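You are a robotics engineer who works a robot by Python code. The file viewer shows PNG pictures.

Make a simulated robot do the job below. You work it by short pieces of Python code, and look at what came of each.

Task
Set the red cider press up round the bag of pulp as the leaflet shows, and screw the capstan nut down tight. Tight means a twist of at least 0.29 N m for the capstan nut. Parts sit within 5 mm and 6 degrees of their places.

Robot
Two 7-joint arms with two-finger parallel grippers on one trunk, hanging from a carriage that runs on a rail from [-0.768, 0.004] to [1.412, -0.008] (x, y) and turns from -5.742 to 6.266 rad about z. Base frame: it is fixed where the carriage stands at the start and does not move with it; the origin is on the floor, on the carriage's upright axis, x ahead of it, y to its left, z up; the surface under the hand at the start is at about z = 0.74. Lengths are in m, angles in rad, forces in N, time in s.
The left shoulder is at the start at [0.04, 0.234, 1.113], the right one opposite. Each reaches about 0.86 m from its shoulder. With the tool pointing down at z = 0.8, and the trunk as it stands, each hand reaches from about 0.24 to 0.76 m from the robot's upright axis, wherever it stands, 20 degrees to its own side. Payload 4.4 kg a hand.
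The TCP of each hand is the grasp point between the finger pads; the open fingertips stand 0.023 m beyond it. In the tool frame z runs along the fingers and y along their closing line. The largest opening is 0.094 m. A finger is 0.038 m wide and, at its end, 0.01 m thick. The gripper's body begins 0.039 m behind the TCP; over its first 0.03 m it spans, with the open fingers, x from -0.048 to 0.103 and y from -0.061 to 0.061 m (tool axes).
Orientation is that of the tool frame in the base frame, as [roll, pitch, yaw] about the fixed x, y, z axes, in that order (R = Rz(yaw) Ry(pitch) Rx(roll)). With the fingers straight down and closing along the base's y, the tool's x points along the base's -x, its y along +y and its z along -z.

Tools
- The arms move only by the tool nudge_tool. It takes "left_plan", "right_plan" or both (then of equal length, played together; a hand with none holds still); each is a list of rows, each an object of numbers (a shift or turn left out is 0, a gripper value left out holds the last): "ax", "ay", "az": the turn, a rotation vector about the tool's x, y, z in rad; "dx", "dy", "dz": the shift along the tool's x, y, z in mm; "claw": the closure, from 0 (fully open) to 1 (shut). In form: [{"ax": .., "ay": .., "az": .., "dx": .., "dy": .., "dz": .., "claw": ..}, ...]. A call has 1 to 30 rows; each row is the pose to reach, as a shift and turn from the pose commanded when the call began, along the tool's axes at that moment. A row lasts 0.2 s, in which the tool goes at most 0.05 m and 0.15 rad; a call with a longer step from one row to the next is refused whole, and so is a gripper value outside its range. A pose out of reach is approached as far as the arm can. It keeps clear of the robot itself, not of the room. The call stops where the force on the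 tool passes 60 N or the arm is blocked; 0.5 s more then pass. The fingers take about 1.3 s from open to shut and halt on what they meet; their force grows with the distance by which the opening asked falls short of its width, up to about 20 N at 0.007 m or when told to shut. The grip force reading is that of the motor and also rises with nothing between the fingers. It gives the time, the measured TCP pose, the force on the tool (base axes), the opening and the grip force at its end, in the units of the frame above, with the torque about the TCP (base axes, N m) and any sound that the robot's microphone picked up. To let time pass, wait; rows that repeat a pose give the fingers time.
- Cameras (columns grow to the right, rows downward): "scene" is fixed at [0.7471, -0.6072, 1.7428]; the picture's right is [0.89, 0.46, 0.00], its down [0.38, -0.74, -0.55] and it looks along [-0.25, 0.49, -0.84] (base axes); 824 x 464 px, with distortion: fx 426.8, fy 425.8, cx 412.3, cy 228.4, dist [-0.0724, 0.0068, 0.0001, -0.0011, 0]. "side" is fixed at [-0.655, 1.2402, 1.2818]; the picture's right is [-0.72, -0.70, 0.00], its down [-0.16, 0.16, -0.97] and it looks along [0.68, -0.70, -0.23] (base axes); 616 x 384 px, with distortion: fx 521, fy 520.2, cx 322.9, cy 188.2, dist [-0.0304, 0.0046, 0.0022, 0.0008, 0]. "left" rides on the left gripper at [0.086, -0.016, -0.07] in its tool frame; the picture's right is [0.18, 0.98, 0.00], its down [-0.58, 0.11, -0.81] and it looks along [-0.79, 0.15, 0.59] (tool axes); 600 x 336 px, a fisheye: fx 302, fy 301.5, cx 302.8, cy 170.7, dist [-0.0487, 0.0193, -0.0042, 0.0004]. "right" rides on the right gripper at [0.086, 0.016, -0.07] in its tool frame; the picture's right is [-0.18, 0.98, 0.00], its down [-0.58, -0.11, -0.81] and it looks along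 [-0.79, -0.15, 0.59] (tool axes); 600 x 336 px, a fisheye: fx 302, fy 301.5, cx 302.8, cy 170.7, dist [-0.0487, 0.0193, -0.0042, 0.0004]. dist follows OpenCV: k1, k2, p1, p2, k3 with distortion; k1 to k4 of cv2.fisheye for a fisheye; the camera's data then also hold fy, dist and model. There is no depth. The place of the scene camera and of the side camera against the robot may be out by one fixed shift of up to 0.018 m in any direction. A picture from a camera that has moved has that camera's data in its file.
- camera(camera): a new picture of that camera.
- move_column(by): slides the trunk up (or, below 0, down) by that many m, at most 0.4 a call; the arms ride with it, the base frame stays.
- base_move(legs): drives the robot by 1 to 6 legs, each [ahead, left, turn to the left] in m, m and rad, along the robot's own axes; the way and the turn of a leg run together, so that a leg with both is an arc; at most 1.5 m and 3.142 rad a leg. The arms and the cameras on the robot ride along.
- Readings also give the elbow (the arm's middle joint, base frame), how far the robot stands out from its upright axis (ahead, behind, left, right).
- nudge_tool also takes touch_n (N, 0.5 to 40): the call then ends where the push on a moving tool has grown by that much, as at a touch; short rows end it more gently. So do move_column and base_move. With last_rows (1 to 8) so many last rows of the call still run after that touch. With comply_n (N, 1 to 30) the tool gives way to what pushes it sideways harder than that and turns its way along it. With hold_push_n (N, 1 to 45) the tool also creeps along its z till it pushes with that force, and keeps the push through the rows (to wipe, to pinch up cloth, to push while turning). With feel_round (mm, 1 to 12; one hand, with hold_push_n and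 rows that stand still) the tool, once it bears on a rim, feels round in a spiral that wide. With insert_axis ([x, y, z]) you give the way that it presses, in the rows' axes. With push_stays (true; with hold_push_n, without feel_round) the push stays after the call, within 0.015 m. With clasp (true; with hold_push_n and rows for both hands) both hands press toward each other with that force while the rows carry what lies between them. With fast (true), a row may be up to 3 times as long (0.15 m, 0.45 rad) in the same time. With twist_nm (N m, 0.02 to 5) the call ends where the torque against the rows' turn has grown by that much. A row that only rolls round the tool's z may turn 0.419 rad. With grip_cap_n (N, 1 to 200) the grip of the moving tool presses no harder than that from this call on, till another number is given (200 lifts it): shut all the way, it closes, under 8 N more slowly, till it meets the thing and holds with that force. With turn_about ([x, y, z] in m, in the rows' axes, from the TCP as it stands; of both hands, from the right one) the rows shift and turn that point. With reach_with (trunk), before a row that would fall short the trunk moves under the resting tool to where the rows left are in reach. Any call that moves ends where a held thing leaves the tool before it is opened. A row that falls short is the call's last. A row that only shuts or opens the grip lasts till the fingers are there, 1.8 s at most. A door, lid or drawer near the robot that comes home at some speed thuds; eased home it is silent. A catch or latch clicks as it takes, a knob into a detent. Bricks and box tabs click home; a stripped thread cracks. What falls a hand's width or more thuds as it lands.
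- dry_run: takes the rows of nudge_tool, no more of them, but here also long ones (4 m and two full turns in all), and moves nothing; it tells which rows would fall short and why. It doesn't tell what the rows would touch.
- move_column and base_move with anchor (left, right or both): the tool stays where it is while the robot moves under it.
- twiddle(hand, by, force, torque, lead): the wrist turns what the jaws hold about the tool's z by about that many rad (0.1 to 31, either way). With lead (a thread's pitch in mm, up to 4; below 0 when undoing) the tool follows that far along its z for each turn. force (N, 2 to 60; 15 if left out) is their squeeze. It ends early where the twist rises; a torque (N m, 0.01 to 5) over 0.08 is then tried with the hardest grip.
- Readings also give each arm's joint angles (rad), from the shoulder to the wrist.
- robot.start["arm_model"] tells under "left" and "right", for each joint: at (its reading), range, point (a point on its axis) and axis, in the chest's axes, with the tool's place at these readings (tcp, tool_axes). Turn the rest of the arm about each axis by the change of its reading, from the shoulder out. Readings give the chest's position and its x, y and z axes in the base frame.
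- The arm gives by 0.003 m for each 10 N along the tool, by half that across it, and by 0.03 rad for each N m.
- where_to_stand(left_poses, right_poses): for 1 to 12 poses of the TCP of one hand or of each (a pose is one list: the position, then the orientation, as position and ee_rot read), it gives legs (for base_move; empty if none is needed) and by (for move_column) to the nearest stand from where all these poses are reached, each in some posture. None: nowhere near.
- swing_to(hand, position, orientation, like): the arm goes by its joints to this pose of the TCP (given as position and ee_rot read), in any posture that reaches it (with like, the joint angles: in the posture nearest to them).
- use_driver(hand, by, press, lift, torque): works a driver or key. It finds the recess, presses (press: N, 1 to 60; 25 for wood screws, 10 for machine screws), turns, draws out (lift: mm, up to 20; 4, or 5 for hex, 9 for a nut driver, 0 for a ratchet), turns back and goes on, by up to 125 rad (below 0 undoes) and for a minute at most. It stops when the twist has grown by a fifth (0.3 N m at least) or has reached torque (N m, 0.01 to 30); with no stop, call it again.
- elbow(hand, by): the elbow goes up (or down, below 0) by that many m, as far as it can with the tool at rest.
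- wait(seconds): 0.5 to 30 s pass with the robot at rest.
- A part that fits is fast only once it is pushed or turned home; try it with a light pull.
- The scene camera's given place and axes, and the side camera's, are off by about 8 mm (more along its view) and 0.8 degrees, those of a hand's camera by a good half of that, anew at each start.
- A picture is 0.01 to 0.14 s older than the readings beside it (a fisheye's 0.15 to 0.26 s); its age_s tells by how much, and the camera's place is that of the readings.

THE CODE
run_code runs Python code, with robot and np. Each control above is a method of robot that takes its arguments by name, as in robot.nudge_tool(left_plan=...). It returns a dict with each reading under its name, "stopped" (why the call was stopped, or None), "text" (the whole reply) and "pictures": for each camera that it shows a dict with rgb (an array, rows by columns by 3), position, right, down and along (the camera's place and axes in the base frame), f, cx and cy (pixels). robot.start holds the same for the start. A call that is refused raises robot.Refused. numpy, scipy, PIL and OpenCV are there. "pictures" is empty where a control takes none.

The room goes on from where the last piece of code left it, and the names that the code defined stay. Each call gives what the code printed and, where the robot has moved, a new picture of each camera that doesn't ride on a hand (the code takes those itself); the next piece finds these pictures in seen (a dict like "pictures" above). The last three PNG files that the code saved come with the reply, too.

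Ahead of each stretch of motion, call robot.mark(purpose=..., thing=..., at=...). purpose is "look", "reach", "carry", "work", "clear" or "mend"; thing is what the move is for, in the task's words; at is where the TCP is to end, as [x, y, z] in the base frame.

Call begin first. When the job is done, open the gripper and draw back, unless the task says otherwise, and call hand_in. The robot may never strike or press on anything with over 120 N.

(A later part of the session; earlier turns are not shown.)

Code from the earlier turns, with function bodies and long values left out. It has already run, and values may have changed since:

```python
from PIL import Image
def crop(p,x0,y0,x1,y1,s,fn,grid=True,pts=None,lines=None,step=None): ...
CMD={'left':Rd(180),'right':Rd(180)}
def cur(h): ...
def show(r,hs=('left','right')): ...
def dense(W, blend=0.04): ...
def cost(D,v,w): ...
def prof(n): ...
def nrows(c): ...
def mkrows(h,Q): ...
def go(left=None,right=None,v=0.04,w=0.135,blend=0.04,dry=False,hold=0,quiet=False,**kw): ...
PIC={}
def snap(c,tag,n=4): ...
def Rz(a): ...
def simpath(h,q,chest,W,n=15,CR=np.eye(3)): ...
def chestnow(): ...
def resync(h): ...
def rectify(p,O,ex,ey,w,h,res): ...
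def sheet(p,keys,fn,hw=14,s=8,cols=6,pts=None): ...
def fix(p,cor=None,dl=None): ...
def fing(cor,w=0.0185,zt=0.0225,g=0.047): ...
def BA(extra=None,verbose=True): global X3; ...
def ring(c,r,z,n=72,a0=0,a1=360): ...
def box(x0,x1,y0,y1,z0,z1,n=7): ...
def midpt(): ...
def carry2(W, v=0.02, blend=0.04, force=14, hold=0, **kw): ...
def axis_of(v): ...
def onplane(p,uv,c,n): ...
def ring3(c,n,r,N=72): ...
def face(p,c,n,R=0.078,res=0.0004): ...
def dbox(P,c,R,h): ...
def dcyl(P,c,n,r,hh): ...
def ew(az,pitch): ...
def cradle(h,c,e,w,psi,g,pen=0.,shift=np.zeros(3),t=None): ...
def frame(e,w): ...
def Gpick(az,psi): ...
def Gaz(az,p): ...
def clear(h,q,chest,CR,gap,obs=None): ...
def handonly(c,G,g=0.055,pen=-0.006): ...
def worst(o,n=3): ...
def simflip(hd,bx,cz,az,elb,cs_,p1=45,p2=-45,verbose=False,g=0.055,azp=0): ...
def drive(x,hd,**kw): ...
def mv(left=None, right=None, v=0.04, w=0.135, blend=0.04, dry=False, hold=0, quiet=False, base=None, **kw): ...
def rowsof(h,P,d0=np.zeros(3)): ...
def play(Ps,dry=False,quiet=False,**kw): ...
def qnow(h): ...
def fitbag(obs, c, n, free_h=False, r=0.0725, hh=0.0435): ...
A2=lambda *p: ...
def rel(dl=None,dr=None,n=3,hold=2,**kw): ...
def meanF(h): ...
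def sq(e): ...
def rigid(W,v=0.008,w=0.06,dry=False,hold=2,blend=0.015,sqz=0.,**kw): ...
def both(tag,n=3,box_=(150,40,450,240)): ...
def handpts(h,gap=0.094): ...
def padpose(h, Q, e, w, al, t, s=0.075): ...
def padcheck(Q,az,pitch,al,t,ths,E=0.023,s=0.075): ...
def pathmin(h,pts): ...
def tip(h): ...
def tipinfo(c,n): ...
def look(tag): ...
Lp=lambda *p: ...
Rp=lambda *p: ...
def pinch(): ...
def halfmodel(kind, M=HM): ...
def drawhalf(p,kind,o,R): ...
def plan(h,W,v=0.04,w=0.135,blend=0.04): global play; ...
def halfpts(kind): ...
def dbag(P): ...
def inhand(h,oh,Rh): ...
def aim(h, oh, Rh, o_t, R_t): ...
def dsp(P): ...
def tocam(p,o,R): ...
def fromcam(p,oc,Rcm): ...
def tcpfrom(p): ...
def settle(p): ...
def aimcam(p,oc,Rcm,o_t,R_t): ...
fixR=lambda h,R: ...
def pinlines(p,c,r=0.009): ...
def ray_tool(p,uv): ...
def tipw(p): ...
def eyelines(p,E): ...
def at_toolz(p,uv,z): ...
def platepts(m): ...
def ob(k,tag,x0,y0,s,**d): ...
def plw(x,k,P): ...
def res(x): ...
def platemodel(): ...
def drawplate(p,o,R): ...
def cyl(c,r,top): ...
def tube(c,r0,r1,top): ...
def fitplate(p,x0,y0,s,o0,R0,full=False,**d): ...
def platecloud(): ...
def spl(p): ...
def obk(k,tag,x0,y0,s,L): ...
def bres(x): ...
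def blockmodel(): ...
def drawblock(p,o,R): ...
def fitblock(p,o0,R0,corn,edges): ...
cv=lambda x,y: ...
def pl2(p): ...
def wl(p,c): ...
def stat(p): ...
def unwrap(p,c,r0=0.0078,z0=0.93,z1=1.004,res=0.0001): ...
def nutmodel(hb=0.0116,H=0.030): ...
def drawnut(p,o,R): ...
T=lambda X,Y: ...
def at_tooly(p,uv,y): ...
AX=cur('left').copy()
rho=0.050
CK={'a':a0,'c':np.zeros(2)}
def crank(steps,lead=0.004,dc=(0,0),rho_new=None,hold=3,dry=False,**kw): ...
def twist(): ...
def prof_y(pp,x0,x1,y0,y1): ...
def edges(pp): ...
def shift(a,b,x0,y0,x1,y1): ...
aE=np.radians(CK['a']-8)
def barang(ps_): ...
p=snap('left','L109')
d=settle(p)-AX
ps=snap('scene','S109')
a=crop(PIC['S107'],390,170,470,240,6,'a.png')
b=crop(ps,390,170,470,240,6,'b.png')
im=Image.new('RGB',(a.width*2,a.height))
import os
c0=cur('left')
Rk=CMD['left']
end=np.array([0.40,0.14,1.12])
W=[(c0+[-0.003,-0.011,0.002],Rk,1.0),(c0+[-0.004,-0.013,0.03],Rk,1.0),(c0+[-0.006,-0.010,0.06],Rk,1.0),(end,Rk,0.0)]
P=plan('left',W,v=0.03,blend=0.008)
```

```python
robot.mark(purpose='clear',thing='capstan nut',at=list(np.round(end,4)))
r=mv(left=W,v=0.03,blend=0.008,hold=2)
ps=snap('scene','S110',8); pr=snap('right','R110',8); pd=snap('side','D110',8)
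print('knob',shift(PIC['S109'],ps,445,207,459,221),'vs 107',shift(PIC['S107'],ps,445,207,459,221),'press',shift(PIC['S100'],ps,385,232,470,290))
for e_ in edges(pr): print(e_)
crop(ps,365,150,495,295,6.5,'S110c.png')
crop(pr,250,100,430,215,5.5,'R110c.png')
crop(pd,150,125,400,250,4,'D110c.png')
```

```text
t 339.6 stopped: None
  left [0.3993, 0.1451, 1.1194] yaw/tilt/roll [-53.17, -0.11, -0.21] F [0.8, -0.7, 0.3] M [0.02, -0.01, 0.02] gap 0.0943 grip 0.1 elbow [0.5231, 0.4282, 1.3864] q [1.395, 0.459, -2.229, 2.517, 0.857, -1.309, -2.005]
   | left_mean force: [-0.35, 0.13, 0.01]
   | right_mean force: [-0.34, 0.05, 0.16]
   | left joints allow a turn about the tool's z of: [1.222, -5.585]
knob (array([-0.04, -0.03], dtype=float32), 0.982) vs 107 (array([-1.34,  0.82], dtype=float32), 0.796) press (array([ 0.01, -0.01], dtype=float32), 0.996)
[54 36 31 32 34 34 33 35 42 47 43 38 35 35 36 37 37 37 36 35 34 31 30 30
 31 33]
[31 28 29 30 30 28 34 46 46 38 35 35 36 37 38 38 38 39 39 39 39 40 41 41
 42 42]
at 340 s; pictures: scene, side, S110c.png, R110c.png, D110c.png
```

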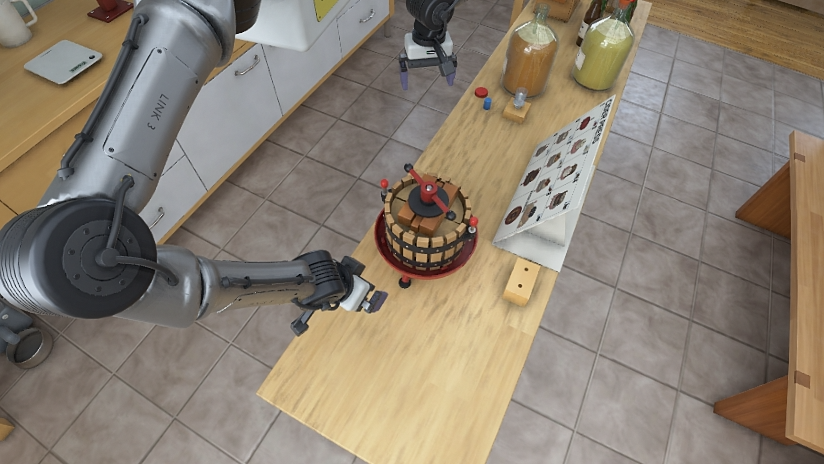

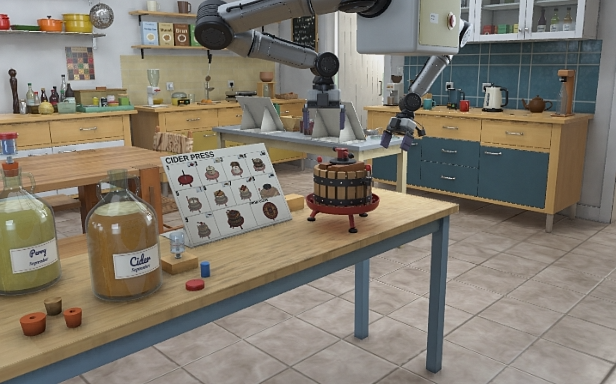

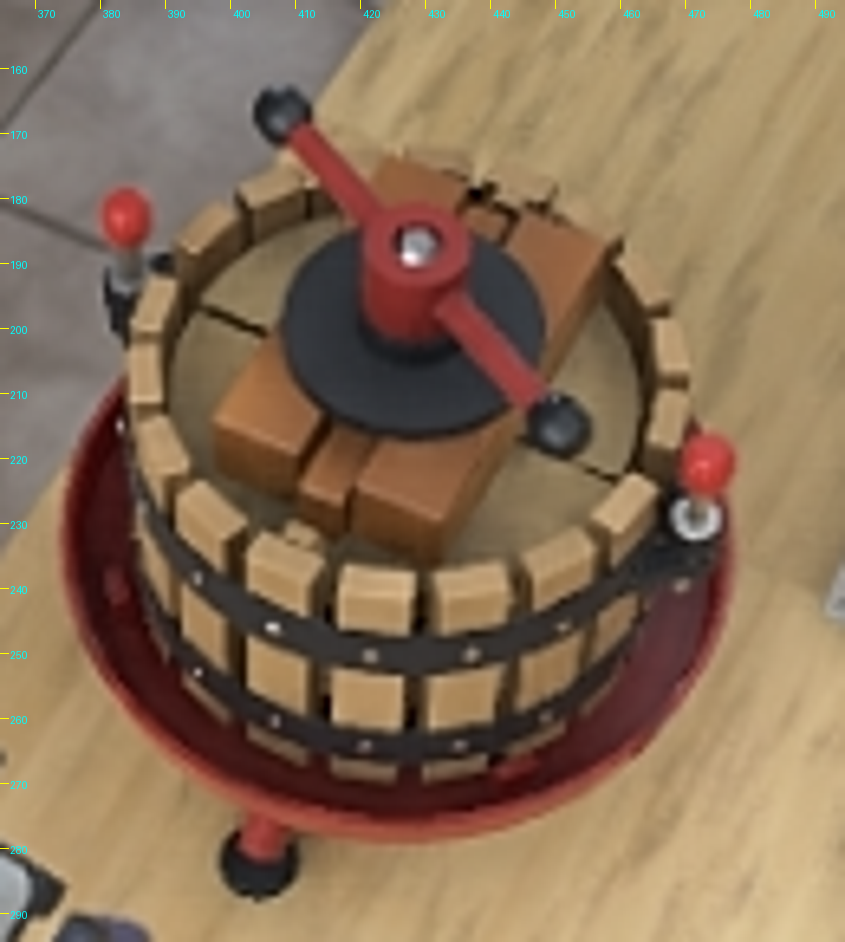

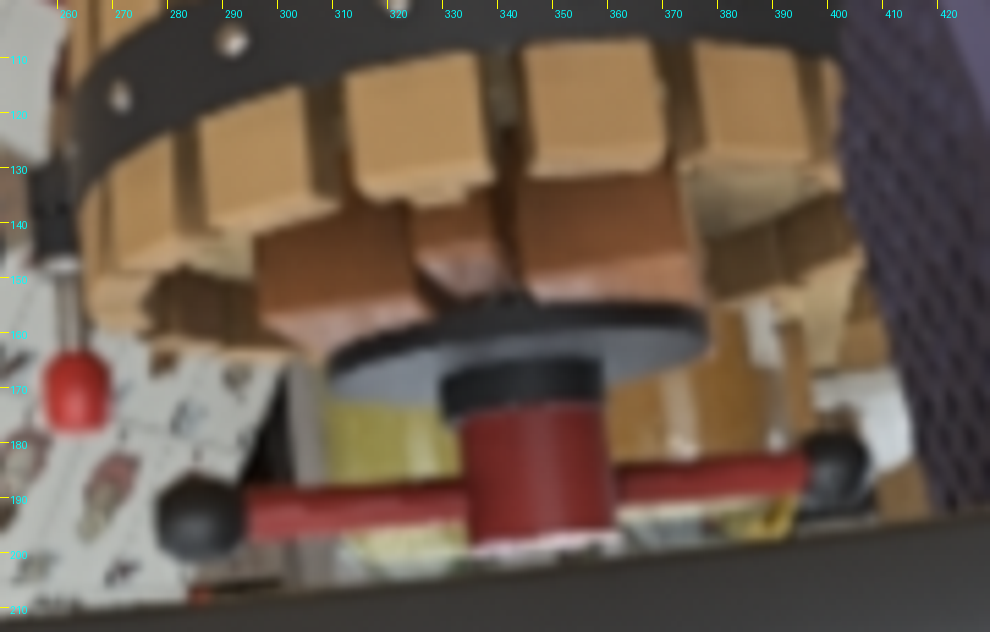

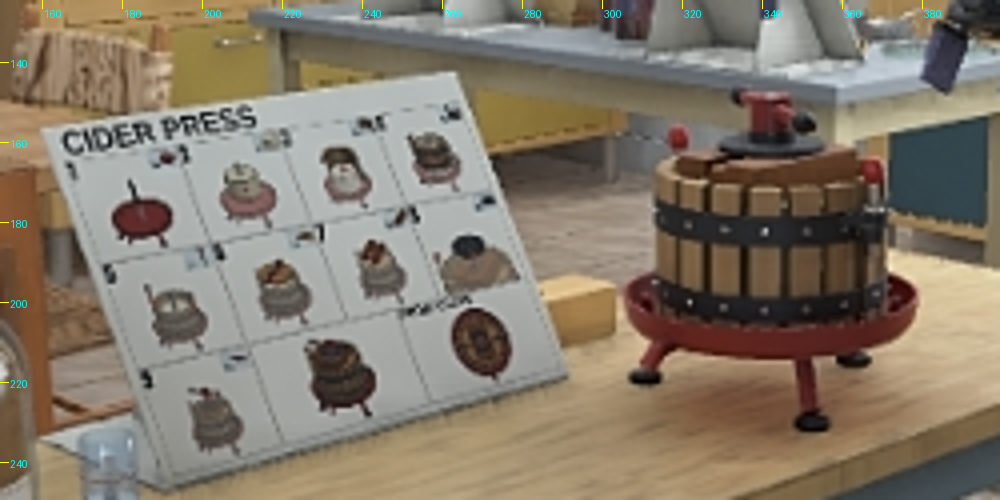

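```python
s0=robot.start['pictures']
a=s0['scene']['rgb'][0:464,250:680]; b=ps['rgb'][0:464,250:680]
Image.fromarray(np.hstack([a,b])).resize((1290,696),Image.BICUBIC).save('cmp_scene.png')
a=s0['side']['rgb'][120:384,0:480]; b=pd['rgb'][120:384,0:480]
Image.fromarray(np.vstack([a,b])).resize((960,1056),Image.BICUBIC).save('cmp_side.png')
for nm,box in {'jug1':(505,20,560,95),'jug2':(572,15,635,90),'caps':(474,85,495,112),'airlock':(502,88,532,122),'leaflet':(510,130,595,235),'foot':(396,274,414,290)}.items():
    try: print(nm,shift(s0['scene'],ps,*box))
    except Exception as ex: print(nm,'n/a')
```

```text
jug1 (array([-0.02,  0.01], dtype=float32), 0.991)
jug2 (array([ 0.01, -0.01], dtype=float32), 0.996)
caps (array([ 0.01, -0.02], dtype=float32), 0.992)
airlock (array([ 0.  , -0.05], dtype=float32), 0.986)
leaflet (array([-0.  ,  0.01], dtype=float32), 0.992)
foot (array([ 0.03, -0.04], dtype=float32), 0.992)
at 340 s; pictures: cmp_scene.png, cmp_side.png
```

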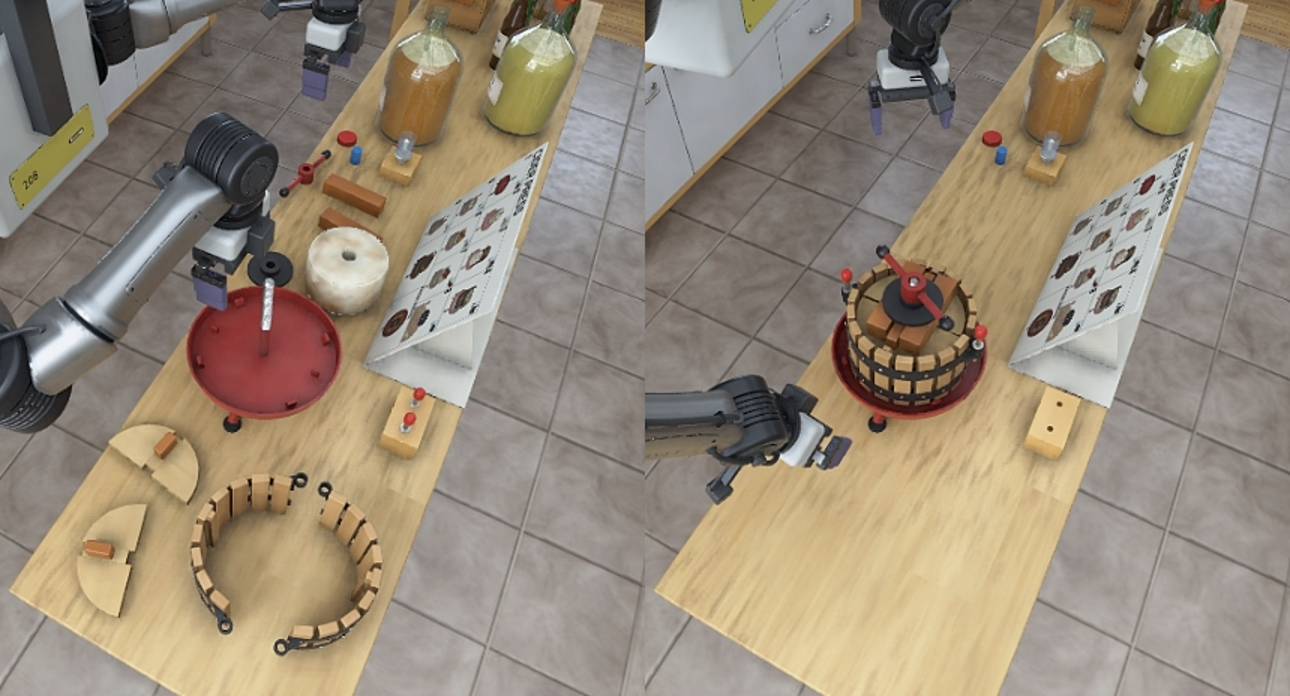

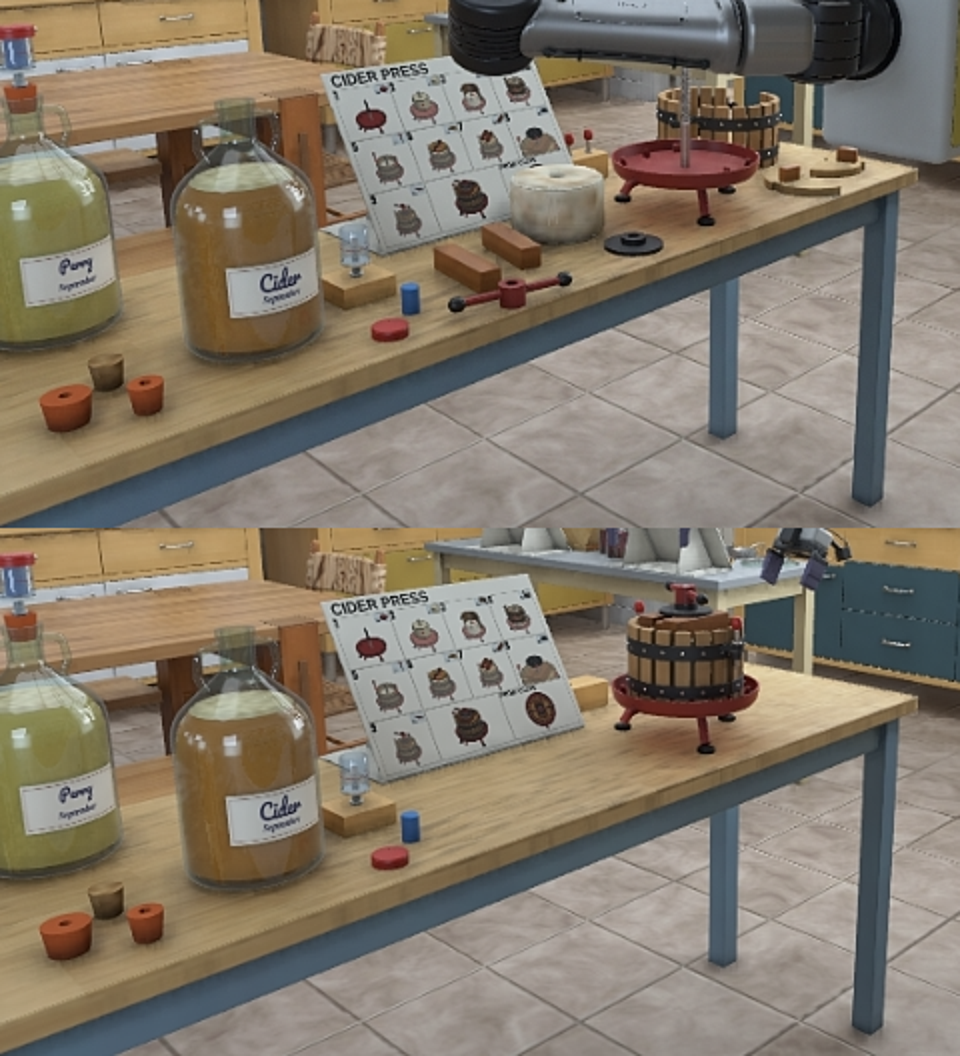

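Request:
hand_in()

```text
Handed in.
```

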